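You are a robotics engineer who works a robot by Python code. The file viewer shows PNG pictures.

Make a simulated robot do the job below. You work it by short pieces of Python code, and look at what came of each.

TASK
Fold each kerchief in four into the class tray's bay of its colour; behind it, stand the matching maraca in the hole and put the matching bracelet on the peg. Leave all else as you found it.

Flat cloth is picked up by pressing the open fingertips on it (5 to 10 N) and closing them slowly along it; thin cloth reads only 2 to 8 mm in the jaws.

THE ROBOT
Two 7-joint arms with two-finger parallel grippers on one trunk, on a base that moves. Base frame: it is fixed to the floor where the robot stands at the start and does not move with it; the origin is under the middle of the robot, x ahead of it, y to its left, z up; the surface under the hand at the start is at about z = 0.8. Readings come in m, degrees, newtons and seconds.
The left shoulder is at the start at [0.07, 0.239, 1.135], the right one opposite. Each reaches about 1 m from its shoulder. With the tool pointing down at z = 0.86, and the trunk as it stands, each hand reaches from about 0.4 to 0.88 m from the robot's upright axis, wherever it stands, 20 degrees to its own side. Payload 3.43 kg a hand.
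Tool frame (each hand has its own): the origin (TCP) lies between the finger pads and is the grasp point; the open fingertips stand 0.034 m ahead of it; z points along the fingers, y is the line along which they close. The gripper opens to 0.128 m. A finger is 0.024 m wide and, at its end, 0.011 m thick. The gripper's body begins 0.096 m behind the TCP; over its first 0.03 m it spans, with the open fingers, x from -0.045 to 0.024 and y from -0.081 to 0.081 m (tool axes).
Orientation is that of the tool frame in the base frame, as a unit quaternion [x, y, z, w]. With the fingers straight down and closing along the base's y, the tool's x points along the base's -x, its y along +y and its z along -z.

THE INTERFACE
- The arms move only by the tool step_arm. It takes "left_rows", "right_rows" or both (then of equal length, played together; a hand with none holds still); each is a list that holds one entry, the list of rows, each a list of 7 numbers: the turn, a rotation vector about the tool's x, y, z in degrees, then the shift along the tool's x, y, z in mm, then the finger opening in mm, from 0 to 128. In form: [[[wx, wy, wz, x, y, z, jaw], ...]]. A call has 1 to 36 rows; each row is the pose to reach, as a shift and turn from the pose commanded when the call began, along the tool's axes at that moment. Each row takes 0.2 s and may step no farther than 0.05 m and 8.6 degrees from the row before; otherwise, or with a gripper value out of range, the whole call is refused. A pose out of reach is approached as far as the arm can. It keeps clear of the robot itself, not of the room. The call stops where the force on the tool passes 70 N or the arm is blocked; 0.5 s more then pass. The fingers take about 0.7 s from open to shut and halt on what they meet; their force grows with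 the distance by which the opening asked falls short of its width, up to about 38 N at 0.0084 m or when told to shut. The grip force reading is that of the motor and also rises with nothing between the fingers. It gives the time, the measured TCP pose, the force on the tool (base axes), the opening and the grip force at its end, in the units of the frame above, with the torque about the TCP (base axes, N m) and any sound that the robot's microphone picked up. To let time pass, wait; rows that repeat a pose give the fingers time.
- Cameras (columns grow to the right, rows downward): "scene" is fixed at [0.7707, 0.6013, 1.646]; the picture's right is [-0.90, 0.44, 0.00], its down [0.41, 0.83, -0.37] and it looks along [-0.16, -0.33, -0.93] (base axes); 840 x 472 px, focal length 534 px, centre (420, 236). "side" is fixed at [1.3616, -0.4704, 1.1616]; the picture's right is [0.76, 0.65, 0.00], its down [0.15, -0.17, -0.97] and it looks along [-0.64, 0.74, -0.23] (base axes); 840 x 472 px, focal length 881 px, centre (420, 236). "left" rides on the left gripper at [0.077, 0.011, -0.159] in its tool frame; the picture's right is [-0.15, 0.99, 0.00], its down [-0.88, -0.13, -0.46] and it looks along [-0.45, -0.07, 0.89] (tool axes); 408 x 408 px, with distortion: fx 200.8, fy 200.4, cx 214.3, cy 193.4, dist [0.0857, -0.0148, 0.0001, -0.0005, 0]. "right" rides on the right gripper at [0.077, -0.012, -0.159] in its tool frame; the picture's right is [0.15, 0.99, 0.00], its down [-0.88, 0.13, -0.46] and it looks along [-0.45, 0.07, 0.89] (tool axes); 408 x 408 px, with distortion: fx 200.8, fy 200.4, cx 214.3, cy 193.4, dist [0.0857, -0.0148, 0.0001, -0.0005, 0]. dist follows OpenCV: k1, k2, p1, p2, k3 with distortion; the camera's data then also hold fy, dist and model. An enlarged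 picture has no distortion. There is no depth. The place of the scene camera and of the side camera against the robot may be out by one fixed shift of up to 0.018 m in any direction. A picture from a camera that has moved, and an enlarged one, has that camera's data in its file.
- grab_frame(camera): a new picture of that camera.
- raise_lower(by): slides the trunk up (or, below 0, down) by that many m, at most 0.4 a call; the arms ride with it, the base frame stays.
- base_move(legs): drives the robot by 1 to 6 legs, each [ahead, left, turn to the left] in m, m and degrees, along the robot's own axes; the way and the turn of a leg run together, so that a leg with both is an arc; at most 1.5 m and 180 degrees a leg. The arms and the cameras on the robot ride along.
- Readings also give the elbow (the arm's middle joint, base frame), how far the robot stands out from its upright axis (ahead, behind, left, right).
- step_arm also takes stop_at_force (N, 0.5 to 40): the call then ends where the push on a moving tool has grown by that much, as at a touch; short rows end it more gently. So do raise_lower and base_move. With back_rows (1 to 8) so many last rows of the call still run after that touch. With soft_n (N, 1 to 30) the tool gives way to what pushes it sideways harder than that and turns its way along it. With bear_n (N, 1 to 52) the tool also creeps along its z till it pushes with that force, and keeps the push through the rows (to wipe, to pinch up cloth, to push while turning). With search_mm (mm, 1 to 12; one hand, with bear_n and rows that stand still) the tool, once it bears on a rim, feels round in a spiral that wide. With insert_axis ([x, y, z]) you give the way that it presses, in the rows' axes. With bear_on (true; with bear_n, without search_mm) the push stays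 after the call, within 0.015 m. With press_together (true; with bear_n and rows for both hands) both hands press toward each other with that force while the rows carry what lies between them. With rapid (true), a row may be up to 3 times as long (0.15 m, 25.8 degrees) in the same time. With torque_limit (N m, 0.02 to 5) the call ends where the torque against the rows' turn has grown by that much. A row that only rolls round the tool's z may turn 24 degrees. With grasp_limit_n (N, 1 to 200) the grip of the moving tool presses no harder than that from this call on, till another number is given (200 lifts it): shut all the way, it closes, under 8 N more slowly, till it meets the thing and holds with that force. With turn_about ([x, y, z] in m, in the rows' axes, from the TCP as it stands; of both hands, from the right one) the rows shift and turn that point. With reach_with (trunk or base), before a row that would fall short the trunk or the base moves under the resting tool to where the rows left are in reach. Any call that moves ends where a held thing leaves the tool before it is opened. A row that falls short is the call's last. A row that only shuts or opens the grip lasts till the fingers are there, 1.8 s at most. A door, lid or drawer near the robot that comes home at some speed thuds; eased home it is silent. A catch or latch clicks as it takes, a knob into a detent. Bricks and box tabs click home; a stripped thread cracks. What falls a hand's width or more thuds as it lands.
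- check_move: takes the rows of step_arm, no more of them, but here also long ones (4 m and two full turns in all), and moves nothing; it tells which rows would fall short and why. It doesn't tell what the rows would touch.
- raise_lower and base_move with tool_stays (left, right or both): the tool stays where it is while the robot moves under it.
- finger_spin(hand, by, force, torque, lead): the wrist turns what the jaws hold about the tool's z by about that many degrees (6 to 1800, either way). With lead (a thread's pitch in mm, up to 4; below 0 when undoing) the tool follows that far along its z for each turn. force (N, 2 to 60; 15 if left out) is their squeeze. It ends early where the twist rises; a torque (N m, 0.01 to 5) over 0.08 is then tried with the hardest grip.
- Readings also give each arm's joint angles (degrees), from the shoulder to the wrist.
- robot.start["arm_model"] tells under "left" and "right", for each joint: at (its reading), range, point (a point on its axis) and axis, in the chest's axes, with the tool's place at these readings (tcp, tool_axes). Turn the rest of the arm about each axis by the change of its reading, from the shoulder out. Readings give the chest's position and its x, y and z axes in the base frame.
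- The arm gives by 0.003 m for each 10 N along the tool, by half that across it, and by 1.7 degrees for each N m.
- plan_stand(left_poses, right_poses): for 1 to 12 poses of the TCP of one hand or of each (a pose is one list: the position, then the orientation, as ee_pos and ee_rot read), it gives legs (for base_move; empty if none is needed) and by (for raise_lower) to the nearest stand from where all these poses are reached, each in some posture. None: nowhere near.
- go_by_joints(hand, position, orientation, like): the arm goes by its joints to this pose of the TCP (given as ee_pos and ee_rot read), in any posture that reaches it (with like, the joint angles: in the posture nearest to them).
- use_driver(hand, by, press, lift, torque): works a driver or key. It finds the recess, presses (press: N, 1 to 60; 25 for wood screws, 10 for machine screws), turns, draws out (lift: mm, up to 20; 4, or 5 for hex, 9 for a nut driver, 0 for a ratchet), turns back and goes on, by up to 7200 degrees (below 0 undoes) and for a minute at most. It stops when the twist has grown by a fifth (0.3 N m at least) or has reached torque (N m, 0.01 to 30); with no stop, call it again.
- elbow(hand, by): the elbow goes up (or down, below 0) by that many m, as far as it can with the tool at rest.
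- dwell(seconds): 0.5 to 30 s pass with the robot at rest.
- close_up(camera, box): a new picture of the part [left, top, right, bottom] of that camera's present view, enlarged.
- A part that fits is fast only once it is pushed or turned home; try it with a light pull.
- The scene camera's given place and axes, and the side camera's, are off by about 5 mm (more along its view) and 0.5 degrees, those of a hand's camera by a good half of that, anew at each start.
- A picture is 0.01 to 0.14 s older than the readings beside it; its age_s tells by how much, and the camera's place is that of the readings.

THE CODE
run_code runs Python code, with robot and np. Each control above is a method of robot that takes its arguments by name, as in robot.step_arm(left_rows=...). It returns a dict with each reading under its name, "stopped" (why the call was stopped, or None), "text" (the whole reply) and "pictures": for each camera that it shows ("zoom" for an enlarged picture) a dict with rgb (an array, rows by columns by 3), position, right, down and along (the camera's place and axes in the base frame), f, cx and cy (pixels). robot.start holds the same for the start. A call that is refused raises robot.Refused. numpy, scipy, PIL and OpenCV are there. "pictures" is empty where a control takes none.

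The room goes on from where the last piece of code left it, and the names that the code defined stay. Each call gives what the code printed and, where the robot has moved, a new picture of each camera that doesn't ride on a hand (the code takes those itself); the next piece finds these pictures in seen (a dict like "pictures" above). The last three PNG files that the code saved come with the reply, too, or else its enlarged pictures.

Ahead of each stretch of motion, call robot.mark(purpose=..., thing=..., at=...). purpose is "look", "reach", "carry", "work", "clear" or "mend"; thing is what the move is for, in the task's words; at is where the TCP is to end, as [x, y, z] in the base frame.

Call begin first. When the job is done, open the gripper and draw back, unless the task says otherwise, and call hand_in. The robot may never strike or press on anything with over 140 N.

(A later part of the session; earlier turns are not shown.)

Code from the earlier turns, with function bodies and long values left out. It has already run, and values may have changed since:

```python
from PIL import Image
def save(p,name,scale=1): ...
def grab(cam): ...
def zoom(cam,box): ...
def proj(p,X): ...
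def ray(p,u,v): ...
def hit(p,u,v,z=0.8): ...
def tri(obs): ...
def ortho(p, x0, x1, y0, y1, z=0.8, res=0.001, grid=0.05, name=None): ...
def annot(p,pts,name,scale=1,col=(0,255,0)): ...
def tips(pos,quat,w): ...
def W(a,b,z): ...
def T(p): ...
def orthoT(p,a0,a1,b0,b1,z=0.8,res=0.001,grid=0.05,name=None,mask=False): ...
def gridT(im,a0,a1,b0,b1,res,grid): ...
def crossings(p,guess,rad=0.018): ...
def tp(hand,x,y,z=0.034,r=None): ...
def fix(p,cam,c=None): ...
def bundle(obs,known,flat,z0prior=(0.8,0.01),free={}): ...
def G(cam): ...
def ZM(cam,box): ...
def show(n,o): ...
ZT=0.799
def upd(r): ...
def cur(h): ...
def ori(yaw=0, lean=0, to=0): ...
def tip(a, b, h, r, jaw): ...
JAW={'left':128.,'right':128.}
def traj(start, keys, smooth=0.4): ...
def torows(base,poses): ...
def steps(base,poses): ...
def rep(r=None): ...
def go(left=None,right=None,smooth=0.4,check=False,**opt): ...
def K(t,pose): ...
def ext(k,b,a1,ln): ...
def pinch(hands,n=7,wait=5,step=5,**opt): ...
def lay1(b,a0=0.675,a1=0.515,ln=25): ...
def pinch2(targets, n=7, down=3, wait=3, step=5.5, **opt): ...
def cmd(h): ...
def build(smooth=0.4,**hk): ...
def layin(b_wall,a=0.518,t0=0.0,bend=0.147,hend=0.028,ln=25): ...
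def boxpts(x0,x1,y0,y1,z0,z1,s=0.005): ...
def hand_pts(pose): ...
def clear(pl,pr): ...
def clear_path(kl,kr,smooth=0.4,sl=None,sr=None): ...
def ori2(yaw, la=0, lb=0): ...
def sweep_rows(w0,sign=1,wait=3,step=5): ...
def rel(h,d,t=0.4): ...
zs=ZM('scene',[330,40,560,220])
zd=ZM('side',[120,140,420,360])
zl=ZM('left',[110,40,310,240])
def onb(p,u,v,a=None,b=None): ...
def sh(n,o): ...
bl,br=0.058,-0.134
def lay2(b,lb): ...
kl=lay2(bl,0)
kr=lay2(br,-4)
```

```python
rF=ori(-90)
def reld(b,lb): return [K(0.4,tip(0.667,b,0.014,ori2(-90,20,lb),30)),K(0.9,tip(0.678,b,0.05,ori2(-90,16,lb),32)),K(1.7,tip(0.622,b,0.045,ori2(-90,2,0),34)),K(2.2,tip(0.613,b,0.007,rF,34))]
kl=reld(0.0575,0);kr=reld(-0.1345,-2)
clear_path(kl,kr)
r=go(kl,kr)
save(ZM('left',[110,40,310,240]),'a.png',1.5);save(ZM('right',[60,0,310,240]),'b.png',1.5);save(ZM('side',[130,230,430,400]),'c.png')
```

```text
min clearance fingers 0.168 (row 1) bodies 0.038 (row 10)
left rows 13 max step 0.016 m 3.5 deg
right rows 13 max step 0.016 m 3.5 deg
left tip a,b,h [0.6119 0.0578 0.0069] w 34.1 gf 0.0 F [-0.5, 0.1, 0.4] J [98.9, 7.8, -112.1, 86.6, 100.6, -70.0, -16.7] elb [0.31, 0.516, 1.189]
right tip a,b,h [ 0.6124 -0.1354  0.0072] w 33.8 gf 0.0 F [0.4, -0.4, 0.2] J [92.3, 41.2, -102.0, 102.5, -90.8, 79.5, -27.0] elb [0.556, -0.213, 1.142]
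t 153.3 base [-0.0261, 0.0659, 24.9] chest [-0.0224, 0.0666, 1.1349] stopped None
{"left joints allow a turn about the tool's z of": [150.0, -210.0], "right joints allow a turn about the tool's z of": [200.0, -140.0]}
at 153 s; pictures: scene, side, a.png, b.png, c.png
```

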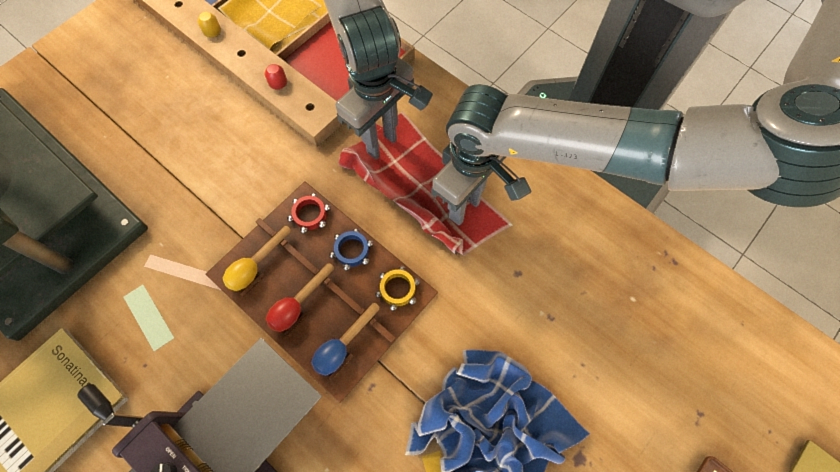

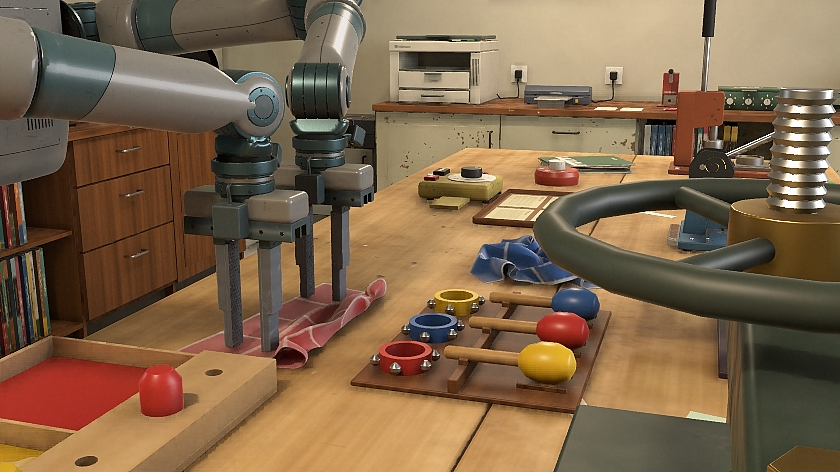

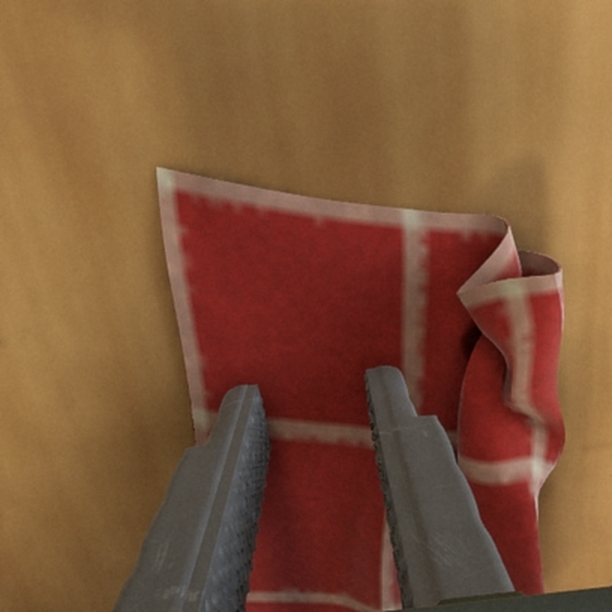

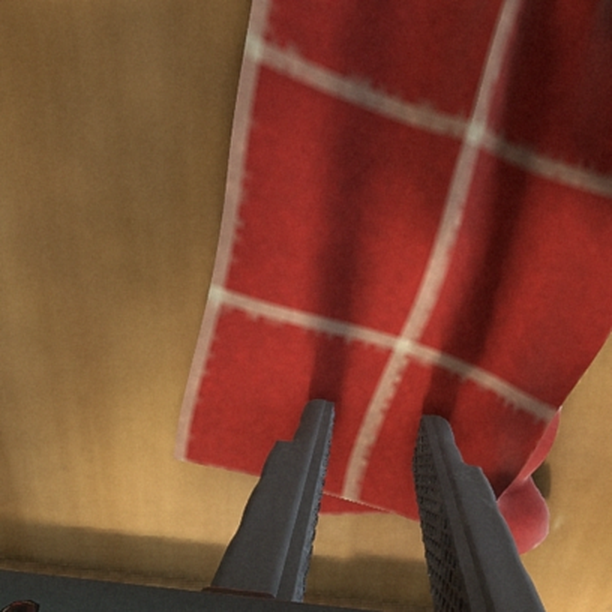

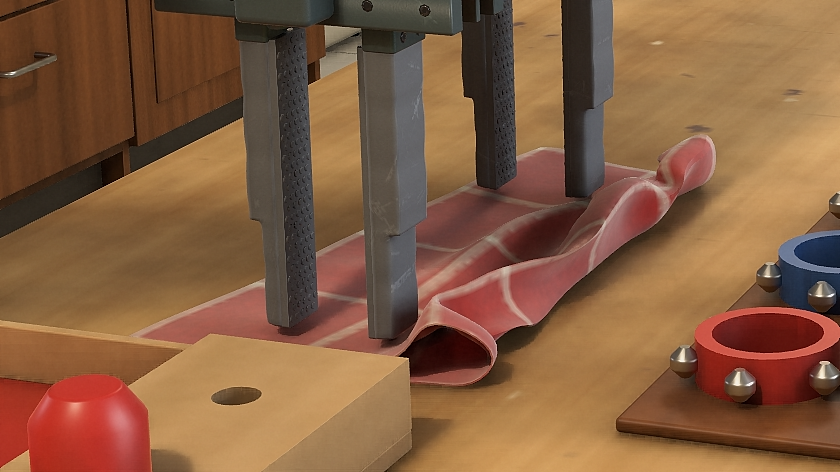

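```python
def drag_rows(D,w,n=8,wait=3):
    s=0.5-0.5*np.cos(np.linspace(0,np.pi,n+1)[1:])
    return [[0,0,0,0,0,0,w]]*wait+[[0,0,0,0,float(D*x),0,w] for x in s]
r=upd(robot.step_arm(left_rows=[drag_rows(-75,34)],right_rows=[drag_rows(-55,34)],bear_n=5));rep(r)
save(ZM('left',[110,40,370,240]),'a.png',1.5);save(ZM('right',[100,0,370,240]),'b.png',1.5);save(ZM('side',[130,230,430,400]),'c.png')
```

```text
left tip a,b,h [0.538  0.0581 0.002 ] w 33.9 gf 0.0 F [1.4, 0.8, 4.2] J [99.8, 9.8, -112.3, 101.4, 96.0, -68.1, -3.4] elb [0.301, 0.529, 1.196]
right tip a,b,h [ 0.5588 -0.1349  0.0027] w 33.8 gf 0.0 F [1.3, 0.3, 4.7] J [91.7, 44.6, -102.2, 113.1, -93.5, 79.5, -19.5] elb [0.55, -0.238, 1.138]
t 156.0 base [-0.0261, 0.0659, 24.9] chest [-0.0232, 0.0664, 1.1349] stopped None
{"left joints allow a turn about the tool's z of": [160.0, -190.0], "right joints allow a turn about the tool's z of": [190.0, -150.0]}
at 156 s; pictures: scene, side, a.png, b.png, c.png
```

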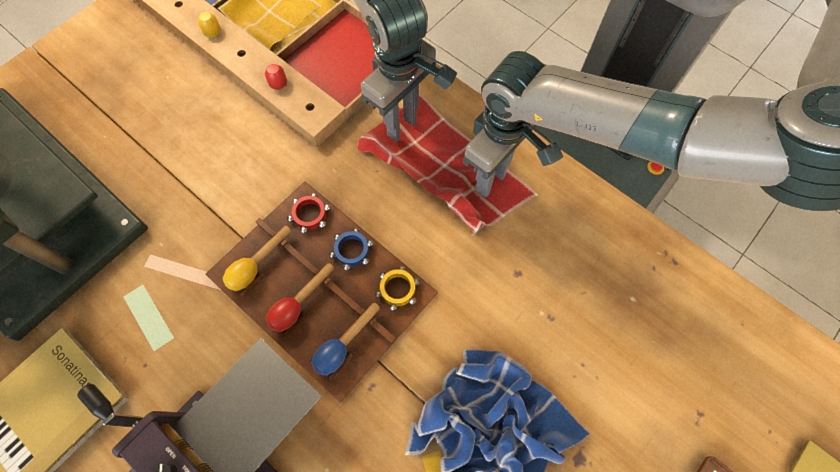

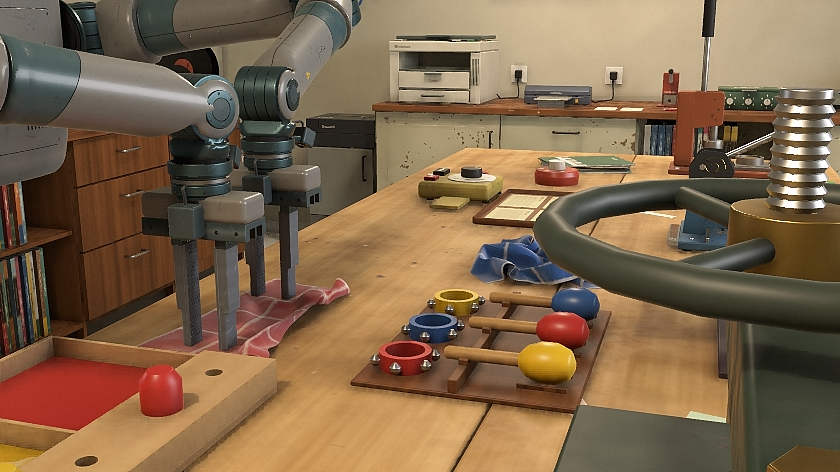

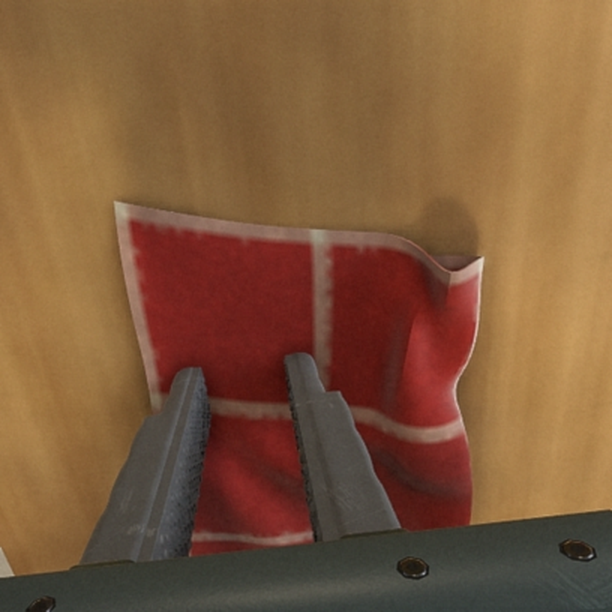

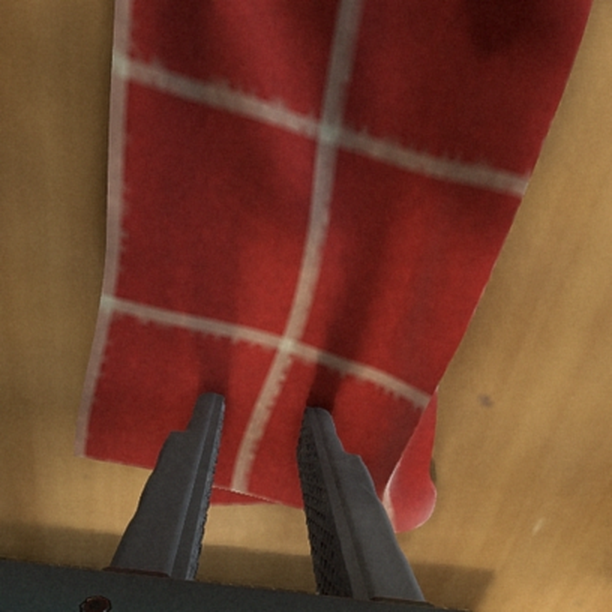

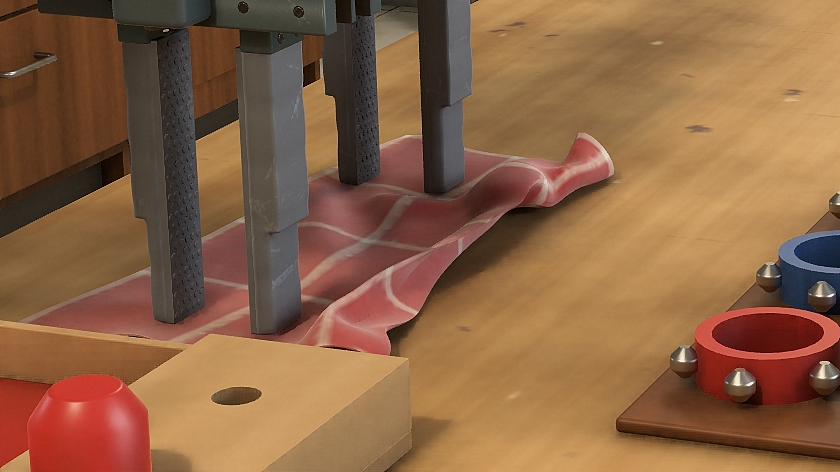

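```python
kl=[K(0.4,tip(0.54,0.058,0.035,rF,34)),K(1.2,tip(0.615,0.060,0.045,rF,36))]
kr=[K(0.4,tip(0.56,-0.135,0.035,rF,34)),K(1.2,tip(0.615,-0.135,0.045,rF,36))]
r=go(kl,kr)
zl=ZM('left',[100,60,330,240]);zr=ZM('right',[80,0,330,250]);zd=ZM('side',[130,230,430,400]);zs=ZM('scene',[330,80,560,260])
save(zl,'a.png',2);save(zr,'b.png',2);save(zd,'c.png',1.3)
```

```text
left rows 8 max step 0.019 m 0.1 deg
right rows 8 max step 0.014 m 0.1 deg
left tip a,b,h [0.6137 0.0596 0.0445] w 34.1 gf 0.1 F [-0.3, -0.2, -0.2] J [100.9, 9.0, -108.9, 87.4, 101.8, -73.3, -17.0] elb [0.303, 0.523, 1.205]
right tip a,b,h [ 0.6135 -0.1352  0.0445] w 33.8 gf 0.1 F [-0.1, -0.4, 0.2] J [94.4, 41.6, -99.2, 102.8, -88.3, 83.4, -27.3] elb [0.555, -0.216, 1.156]
t 158.1 base [-0.0261, 0.0659, 24.9] chest [-0.0225, 0.0666, 1.1342] stopped None
{"left joints allow a turn about the tool's z of": [150.0, -210.0], "right joints allow a turn about the tool's z of": [200.0, -140.0]}
at 158 s; pictures: scene, side, a.png, b.png, c.png
```

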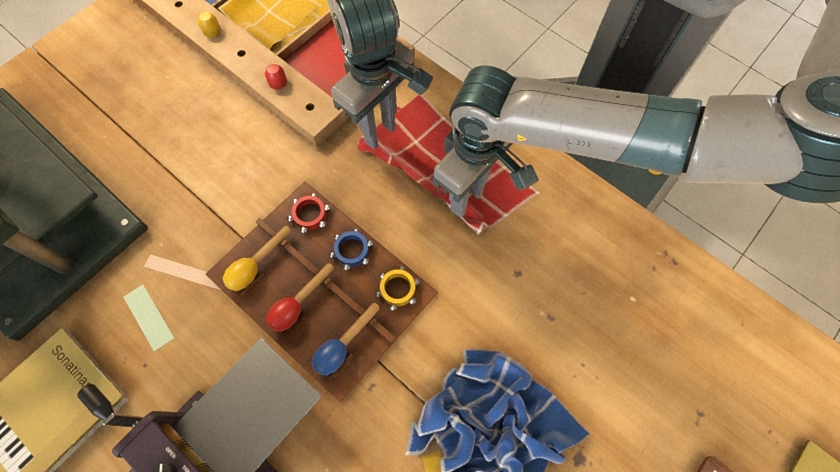

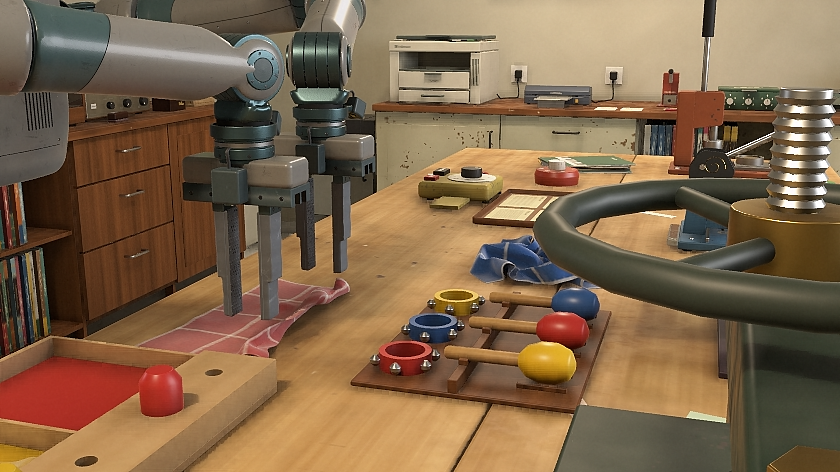

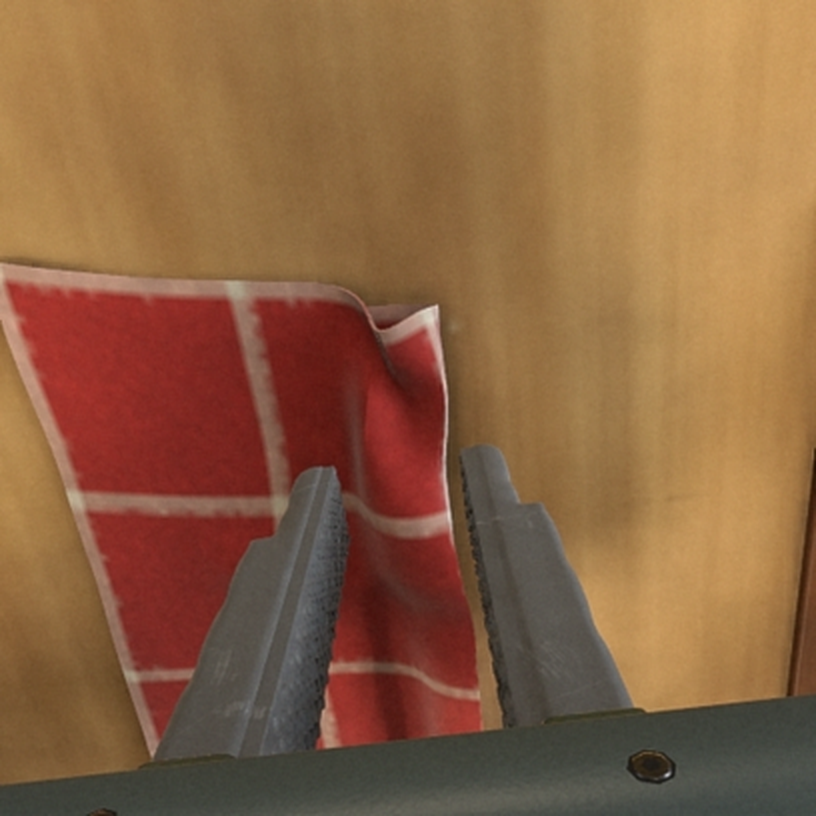

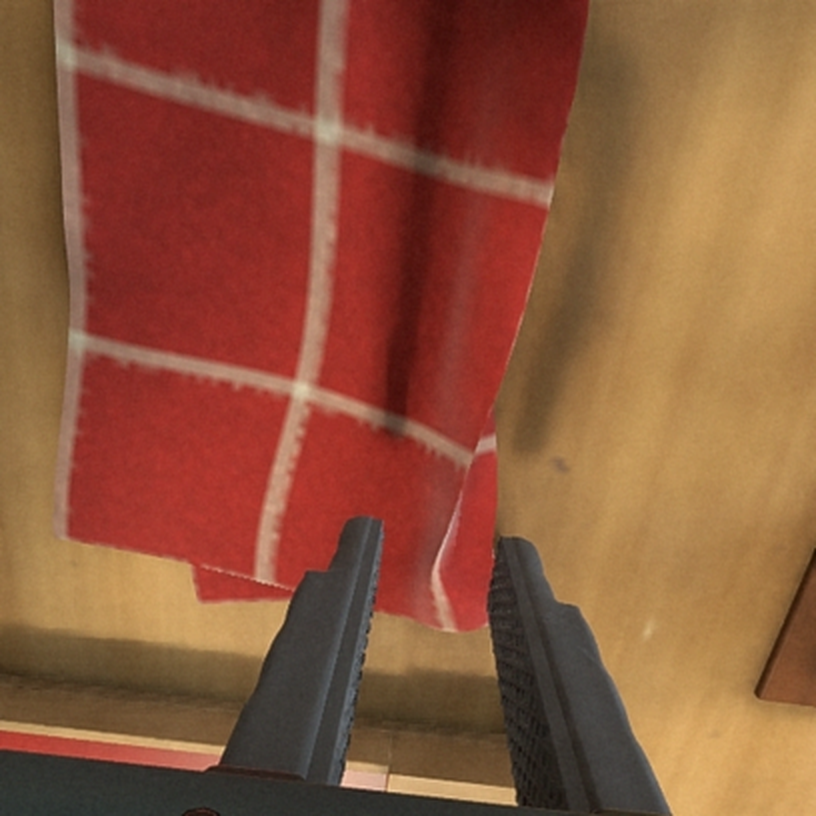

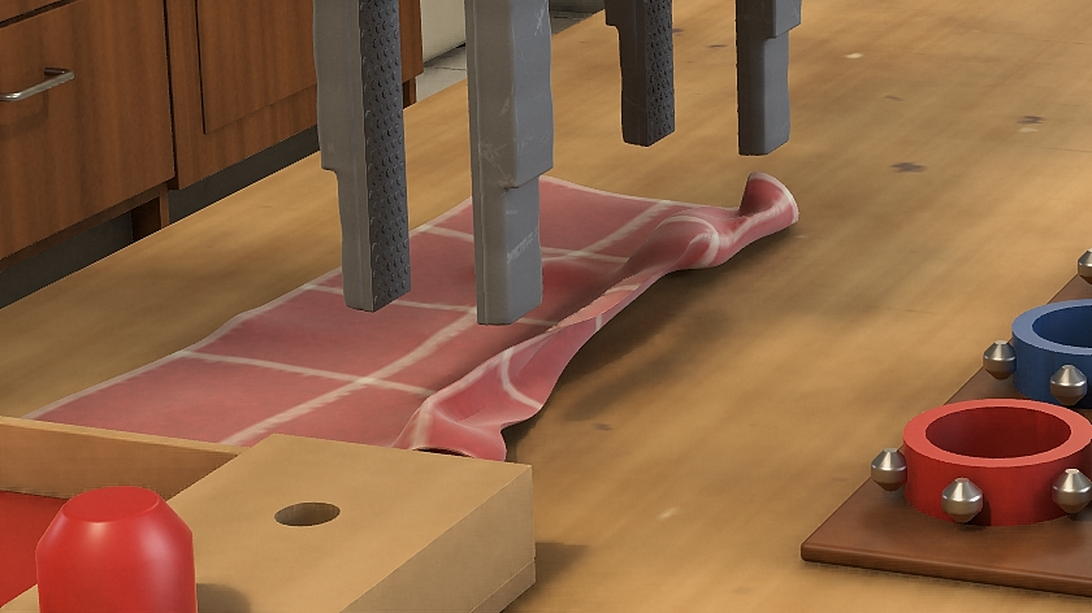

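```python
i1=orthoT(G('left'),0.44,0.70,-0.22,0.16,z=ZT+0.003,res=0.0005,grid=0.02);i2=orthoT(G('right'),0.44,0.70,-0.22,0.16,z=ZT+0.003,res=0.0005,grid=0.02);i3=orthoT(zs,0.44,0.70,-0.22,0.16,z=ZT+0.003,res=0.0005,grid=0.02)
Image.fromarray(np.hstack([i1,i2])).save('a.png');Image.fromarray(i3).save('b.png')
```

```text
at 158 s; pictures: a.png, b.png
```

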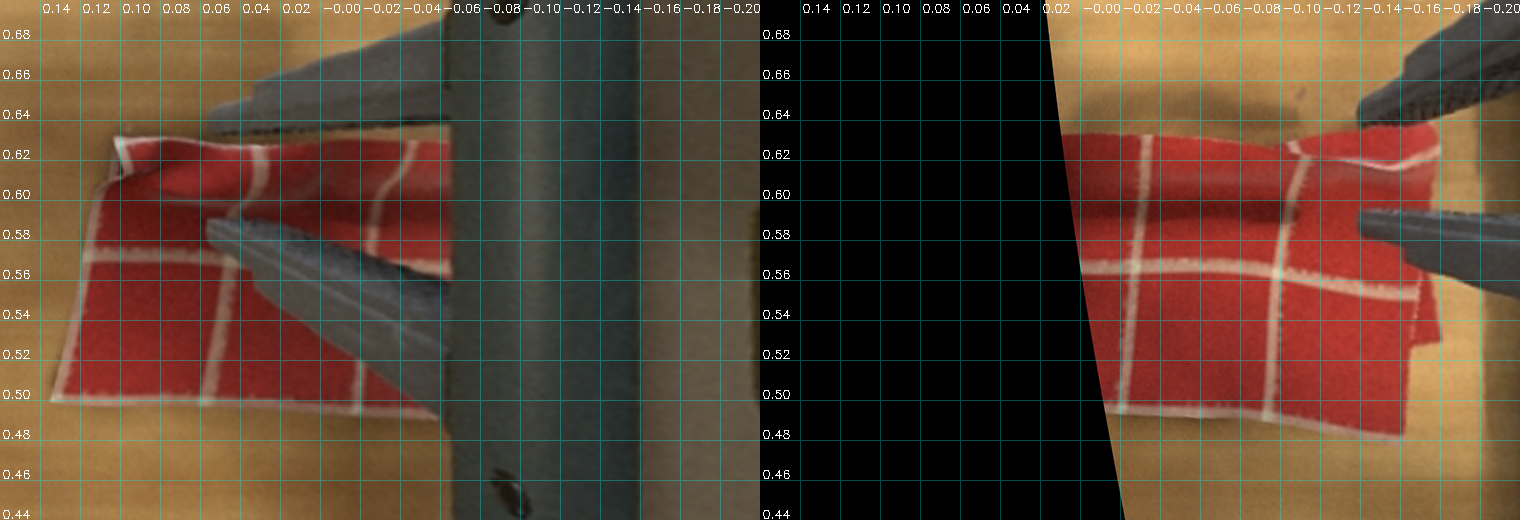

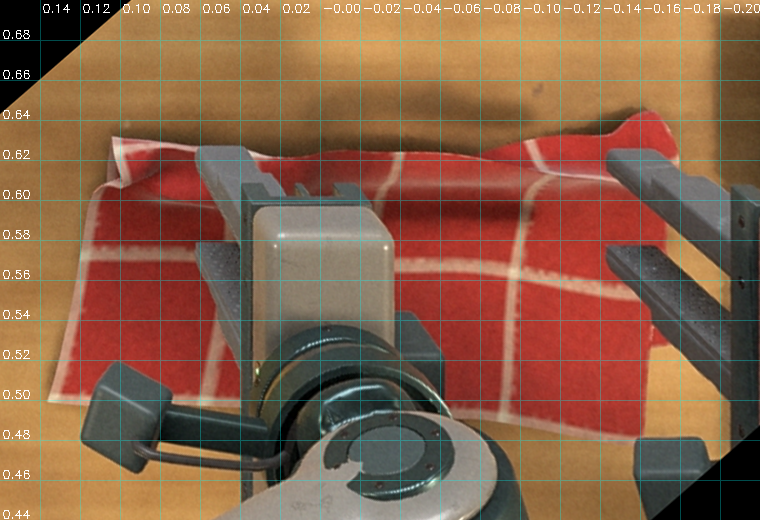

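```python
oL=ori2(-92,0,0);oR=ori2(-94,-0.5,0)
kl=[K(0.8,tip(0.534,0.092,0.03,oL,40)),K(1.2,tip(0.533,0.092,0.006,oL,40))]
kr=[K(0.8,tip(0.522,-0.122,0.03,oR,40)),K(1.2,tip(0.520,-0.122,0.006,oR,40))]
robot.mark(purpose='mend',thing='red kerchief',at=kr[-1][1].round(3).tolist())
r=go(kl,kr)
def close_rows(w0,wait=3,step=5.5,dx=0.35):
    js=list(np.linspace(w0,7,int(np.ceil((w0-7)/step))+1)[1:])+[0]
    rows=[[0,0,0,0,0,0,w0]]*wait+[[0,0,0,dx*(1-2*(i%2))*0.5,0,0,float(j)] for i,j in enumerate(js)]
    return rows+[rows[-1]]
r=upd(robot.step_arm(left_rows=[close_rows(40,4)],right_rows=[close_rows(40,4)],bear_n=7));JAW['left']=JAW['right']=0.;rep(r)
save(ZM('left',[130,90,290,230]),'a.png',1.5);save(ZM('right',[130,90,290,230]),'b.png',1.5);save(ZM('side',[110,240,370,380]),'c.png')
```

```text
left rows 8 max step 0.022 m 0.5 deg
right rows 8 max step 0.023 m 1.0 deg
left tip a,b,h [0.5327 0.0925 0.0058] w 40.2 gf 0.1 F [0.5, 0.7, 0.9] J [100.7, 14.5, -112.8, 106.0, 94.7, -67.9, -4.9] elb [0.281, 0.558, 1.201]
right tip a,b,h [ 0.5206 -0.1221  0.0059] w 39.8 gf 0.1 F [0.5, -0.4, -0.2] J [91.7, 45.4, -102.0, 120.7, -95.1, 79.9, -8.7] elb [0.549, -0.243, 1.138]
t 160.1 base [-0.0261, 0.0659, 24.9] chest [-0.0228, 0.0666, 1.1346] stopped None
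{"left joints allow a turn about the tool's z of": [160.0, -180.0], "right joints allow a turn about the tool's z of": [180.0, -160.0]}
left tip a,b,h [0.5339 0.092  0.0022] w 1.9 gf 25.5 F [0.9, -0.6, 7.1] J [100.3, 14.2, -113.0, 105.5, 94.1, -68.0, -4.9] elb [0.283, 0.557, 1.198]
right tip a,b,h [ 0.5199 -0.1211  0.0026] w 1.9 gf 24.5 F [-0.6, -1.6, 7.3] J [91.1, 45.5, -101.8, 120.6, -95.6, 79.5, -8.8] elb [0.548, -0.244, 1.134]
t 164.1 base [-0.0261, 0.0659, 24.9] chest [-0.024, 0.0661, 1.1347] stopped None
{"left joints allow a turn about the tool's z of": [160.0, -180.0], "right joints allow a turn about the tool's z of": [180.0, -160.0]}
at 164 s; pictures: scene, side, a.png, b.png, c.png
```

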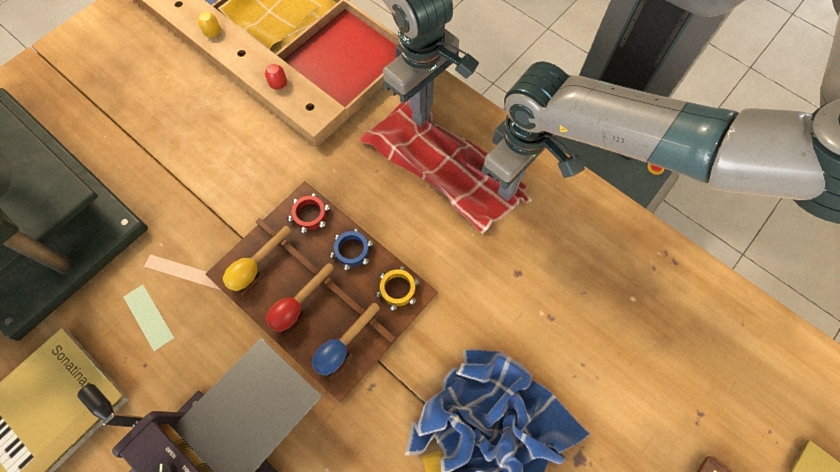

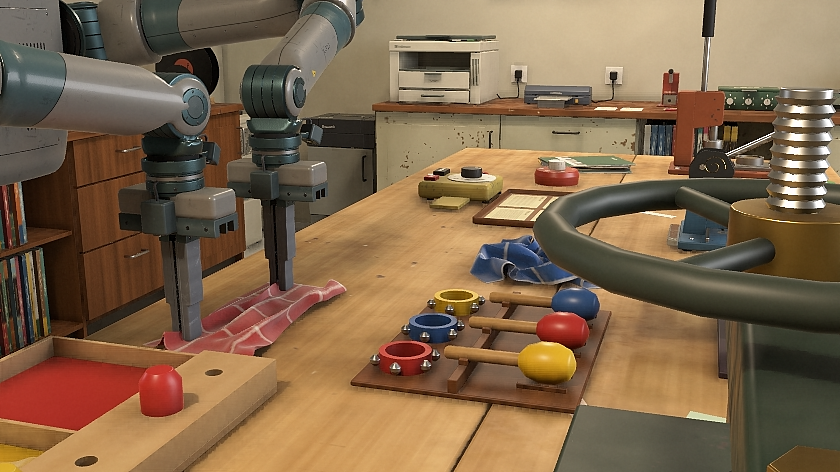

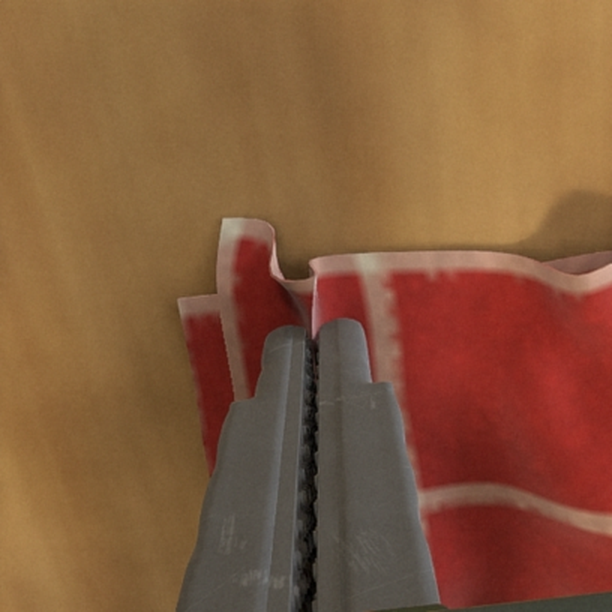

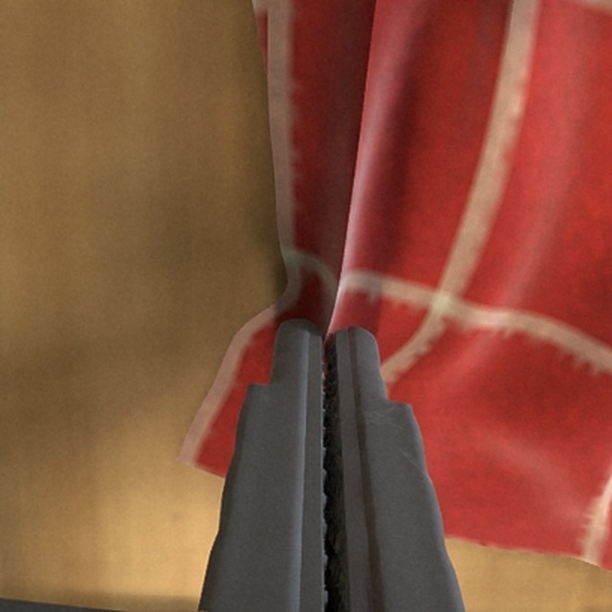

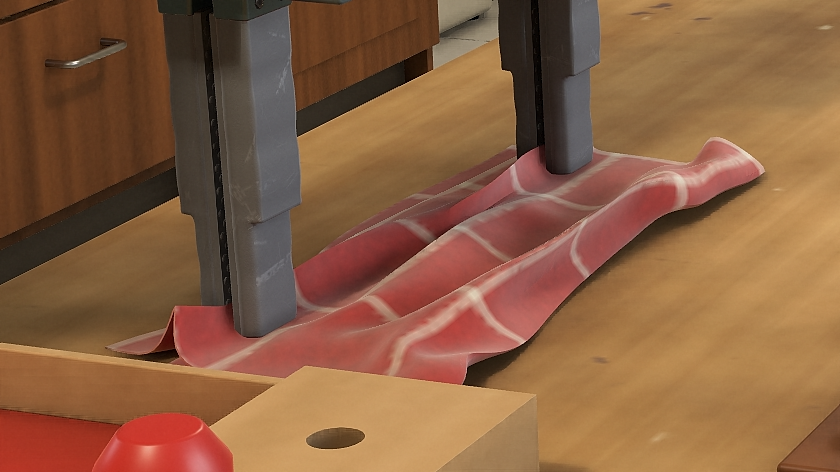

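```python
bl,br=0.072,-0.139
kl=[K(0.3,tip(0.535,0.091,0.022,ori2(-92),0)),K(1.2,tip(0.585,0.085,0.14,rF,0)),K(2.4,tip(0.705,bl,0.275,rF,0))]
kr=[K(0.3,tip(0.523,-0.121,0.022,ori2(-93),0)),K(1.2,tip(0.585,-0.126,0.14,rF,0)),K(2.4,tip(0.705,br,0.275,rF,0))]
go(kl,kr,check=True)
robot.mark(purpose='mend',thing='red kerchief',at=kr[-1][1].round(3).tolist())
r=go(kl,kr)
save(ZM('left',[110,40,310,240]),'a.png',1.5);save(ZM('side',[130,80,560,400]),'c.png',1.3)
```

```text
left rows 14 max step 0.030 m 0.4 deg
right rows 14 max step 0.030 m 0.7 deg
every row is in reach
left rows 14 max step 0.030 m 0.4 deg
right rows 14 max step 0.030 m 0.7 deg
left tip a,b,h [0.7055 0.0727 0.2746] w 1.9 gf 26.1 F [-0.1, -0.2, -0.1] J [113.2, 1.8, -100.7, 53.7, 114.3, -96.0, -41.1] elb [0.303, 0.462, 1.299]
right tip a,b,h [ 0.7055 -0.1395  0.275 ] w 1.9 gf 23.6 F [0.1, -0.8, -0.3] J [109.9, 30.7, -92.1, 72.5, -76.2, 102.9, -44.8] elb [0.545, -0.144, 1.266]
t 167.6 base [-0.0261, 0.0659, 24.9] chest [-0.0221, 0.0668, 1.1352] stopped None
{"left joints allow a turn about the tool's z of": [130.0, -230.0], "right joints allow a turn about the tool's z of": [220.0, -120.0]}
at 168 s; pictures: scene, side, a.png, c.png
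```

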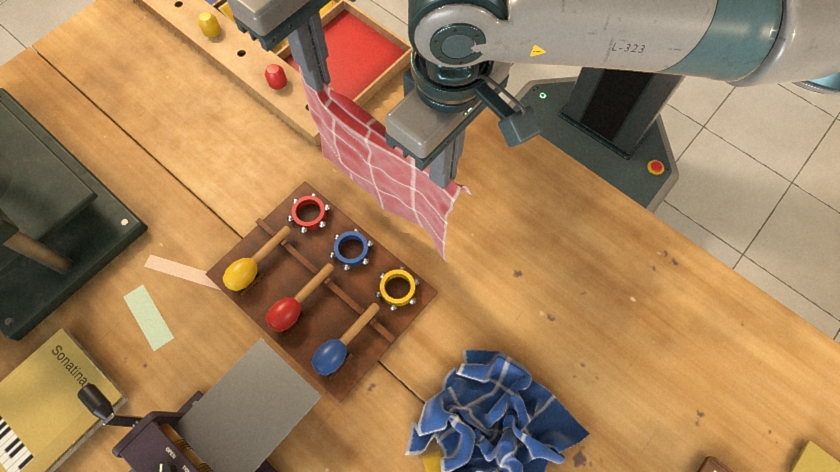

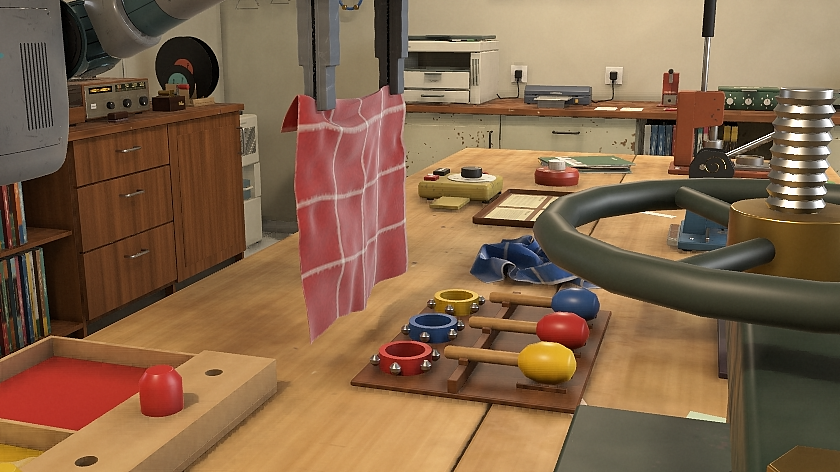

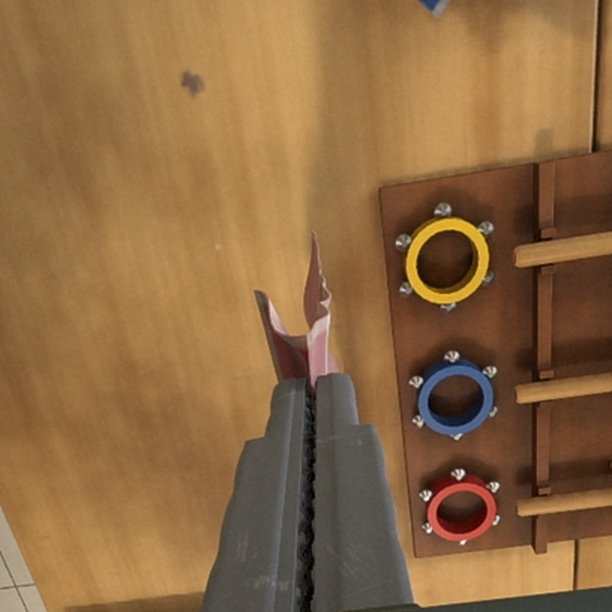

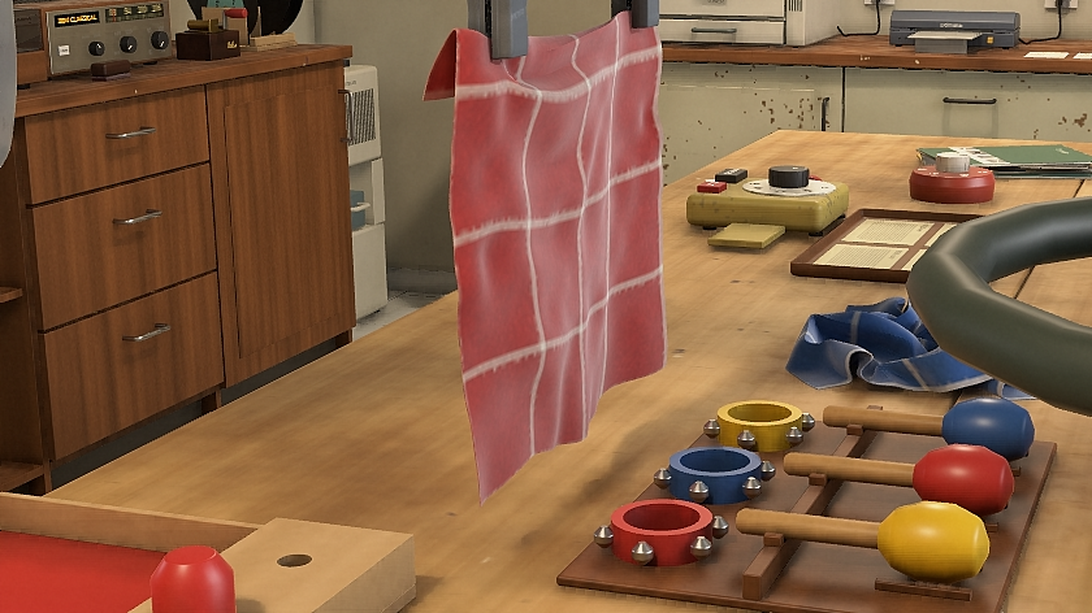

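```python
Lrack=[zoom('left',[200,70,350,230]),grab('left')]
def layflat(b,a0=0.722,a1=0.485,H=0.25):
    return [K(0.4,tip(a0,b,H+0.004,rF,0)),K(0.8,tip(a0-0.03,b,H-0.018,rF,0)),K(2.9,tip(a1-0.008,b,0.032,rF,0)),K(3.4,tip(a1,b,0.006,rF,0))]
kl=layflat(bl);kr=layflat(br)
go(kl,kr,check=True)
r=go(kl,kr)
save(ZM('left',[110,60,370,240]),'a.png',1.5);save(ZM('right',[100,0,370,240]),'b.png',1.5);save(ZM('side',[80,230,440,400]),'c.png')
```

```text
left rows 19 max step 0.028 m 0.2 deg
right rows 19 max step 0.028 m 0.2 deg
every row is in reach
left rows 19 max step 0.028 m 0.2 deg
right rows 19 max step 0.028 m 0.2 deg
left tip a,b,h [0.4854 0.0704 0.0056] w 1.9 gf 25.5 F [0.4, 0.4, 1.1] J [101.7, 11.9, -113.2, 112.4, 93.0, -66.2, 5.9] elb [0.291, 0.541, 1.209]
right tip a,b,h [ 0.4855 -0.1394  0.0052] w 1.9 gf 24.5 F [0.0, -0.4, 0.5] J [91.2, 49.3, -102.0, 126.9, -96.2, 80.5, -10.1] elb [0.539, -0.271, 1.135]
t 172.6 base [-0.0261, 0.0659, 24.9] chest [-0.0228, 0.0663, 1.1346] stopped None
{"left joints allow a turn about the tool's z of": [170.0, -180.0], "right joints allow a turn about the tool's z of": [180.0, -160.0]}
at 173 s; pictures: scene, side, a.png, b.png, c.png
```

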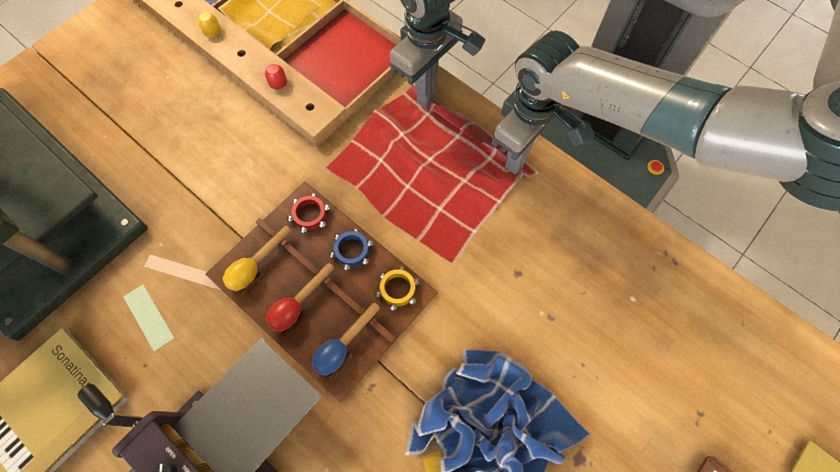

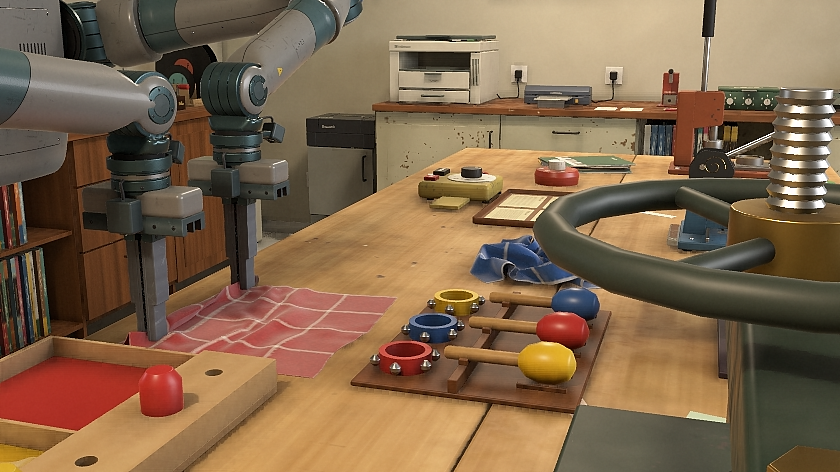

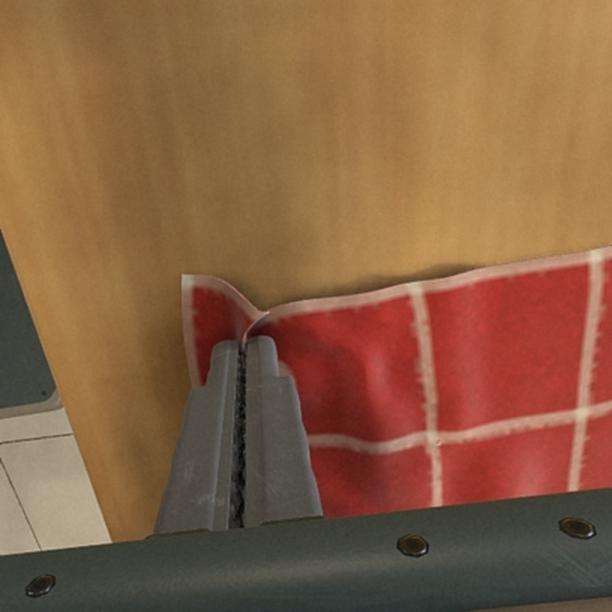

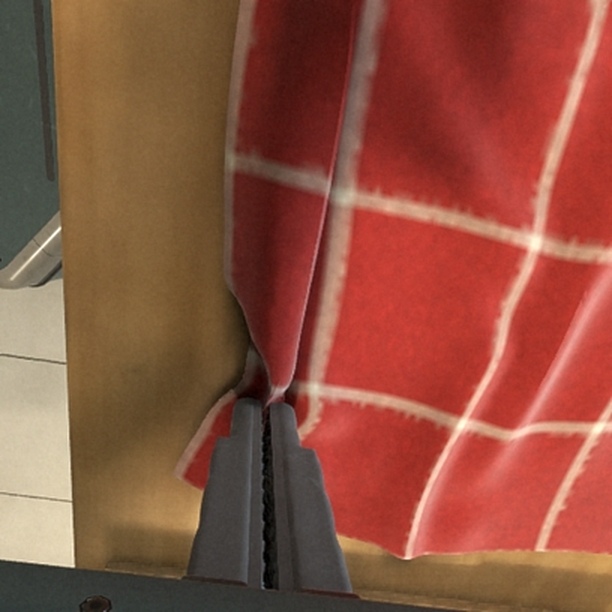

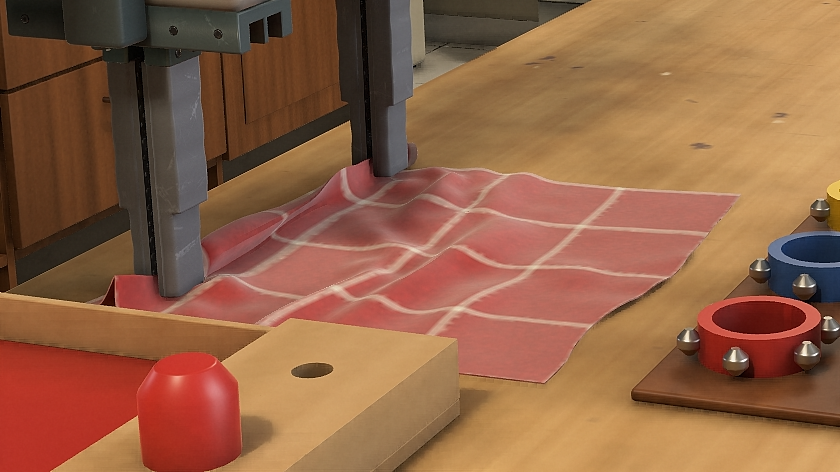

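```python
def spread_rows(w1,D,dx,wait=2,n=7):
    rows=[[0,0,0,0,0,0,0]]*wait
    for i in range(1,n+1):
        s=i/n;w=max(12,w1*s);rows.append([0,0,0,dx*s,-(w/2+D*s),0,float(w)])
    return rows
r=upd(robot.step_arm(left_rows=[spread_rows(40,14,1.5)],right_rows=[spread_rows(40,14,-1.5)],bear_n=5));JAW['left']=JAW['right']=40.;rep(r)
save(ZM('left',[110,60,370,240]),'a.png',1.5);save(ZM('right',[100,0,370,240]),'b.png',1.5);orthoT(ZM('scene',[300,60,600,290]),0.38,0.76,-0.24,0.18,z=ZT+0.001,res=0.0005,grid=0.02,name='c.png')
```

```text
left tip a,b,h [0.4514 0.0719 0.0021] w 40.3 gf 0.3 F [1.3, -0.1, 3.0] J [101.7, 11.5, -113.4, 118.1, 90.0, -66.0, 12.6] elb [0.293, 0.539, 1.209]
right tip a,b,h [ 0.4525 -0.1407  0.0024] w 40.0 gf 0.1 F [1.2, 0.8, 4.7] J [90.3, 50.8, -102.1, 132.8, -98.5, 80.9, -5.6] elb [0.535, -0.281, 1.13]
t 174.9 base [-0.0261, 0.0659, 24.9] chest [-0.0235, 0.0662, 1.1347] stopped None
{"left joints allow a turn about the tool's z of": [180.0, -160.0], "right joints allow a turn about the tool's z of": [180.0, -160.0]}
at 175 s; pictures: scene, side, a.png, b.png, c.png
```

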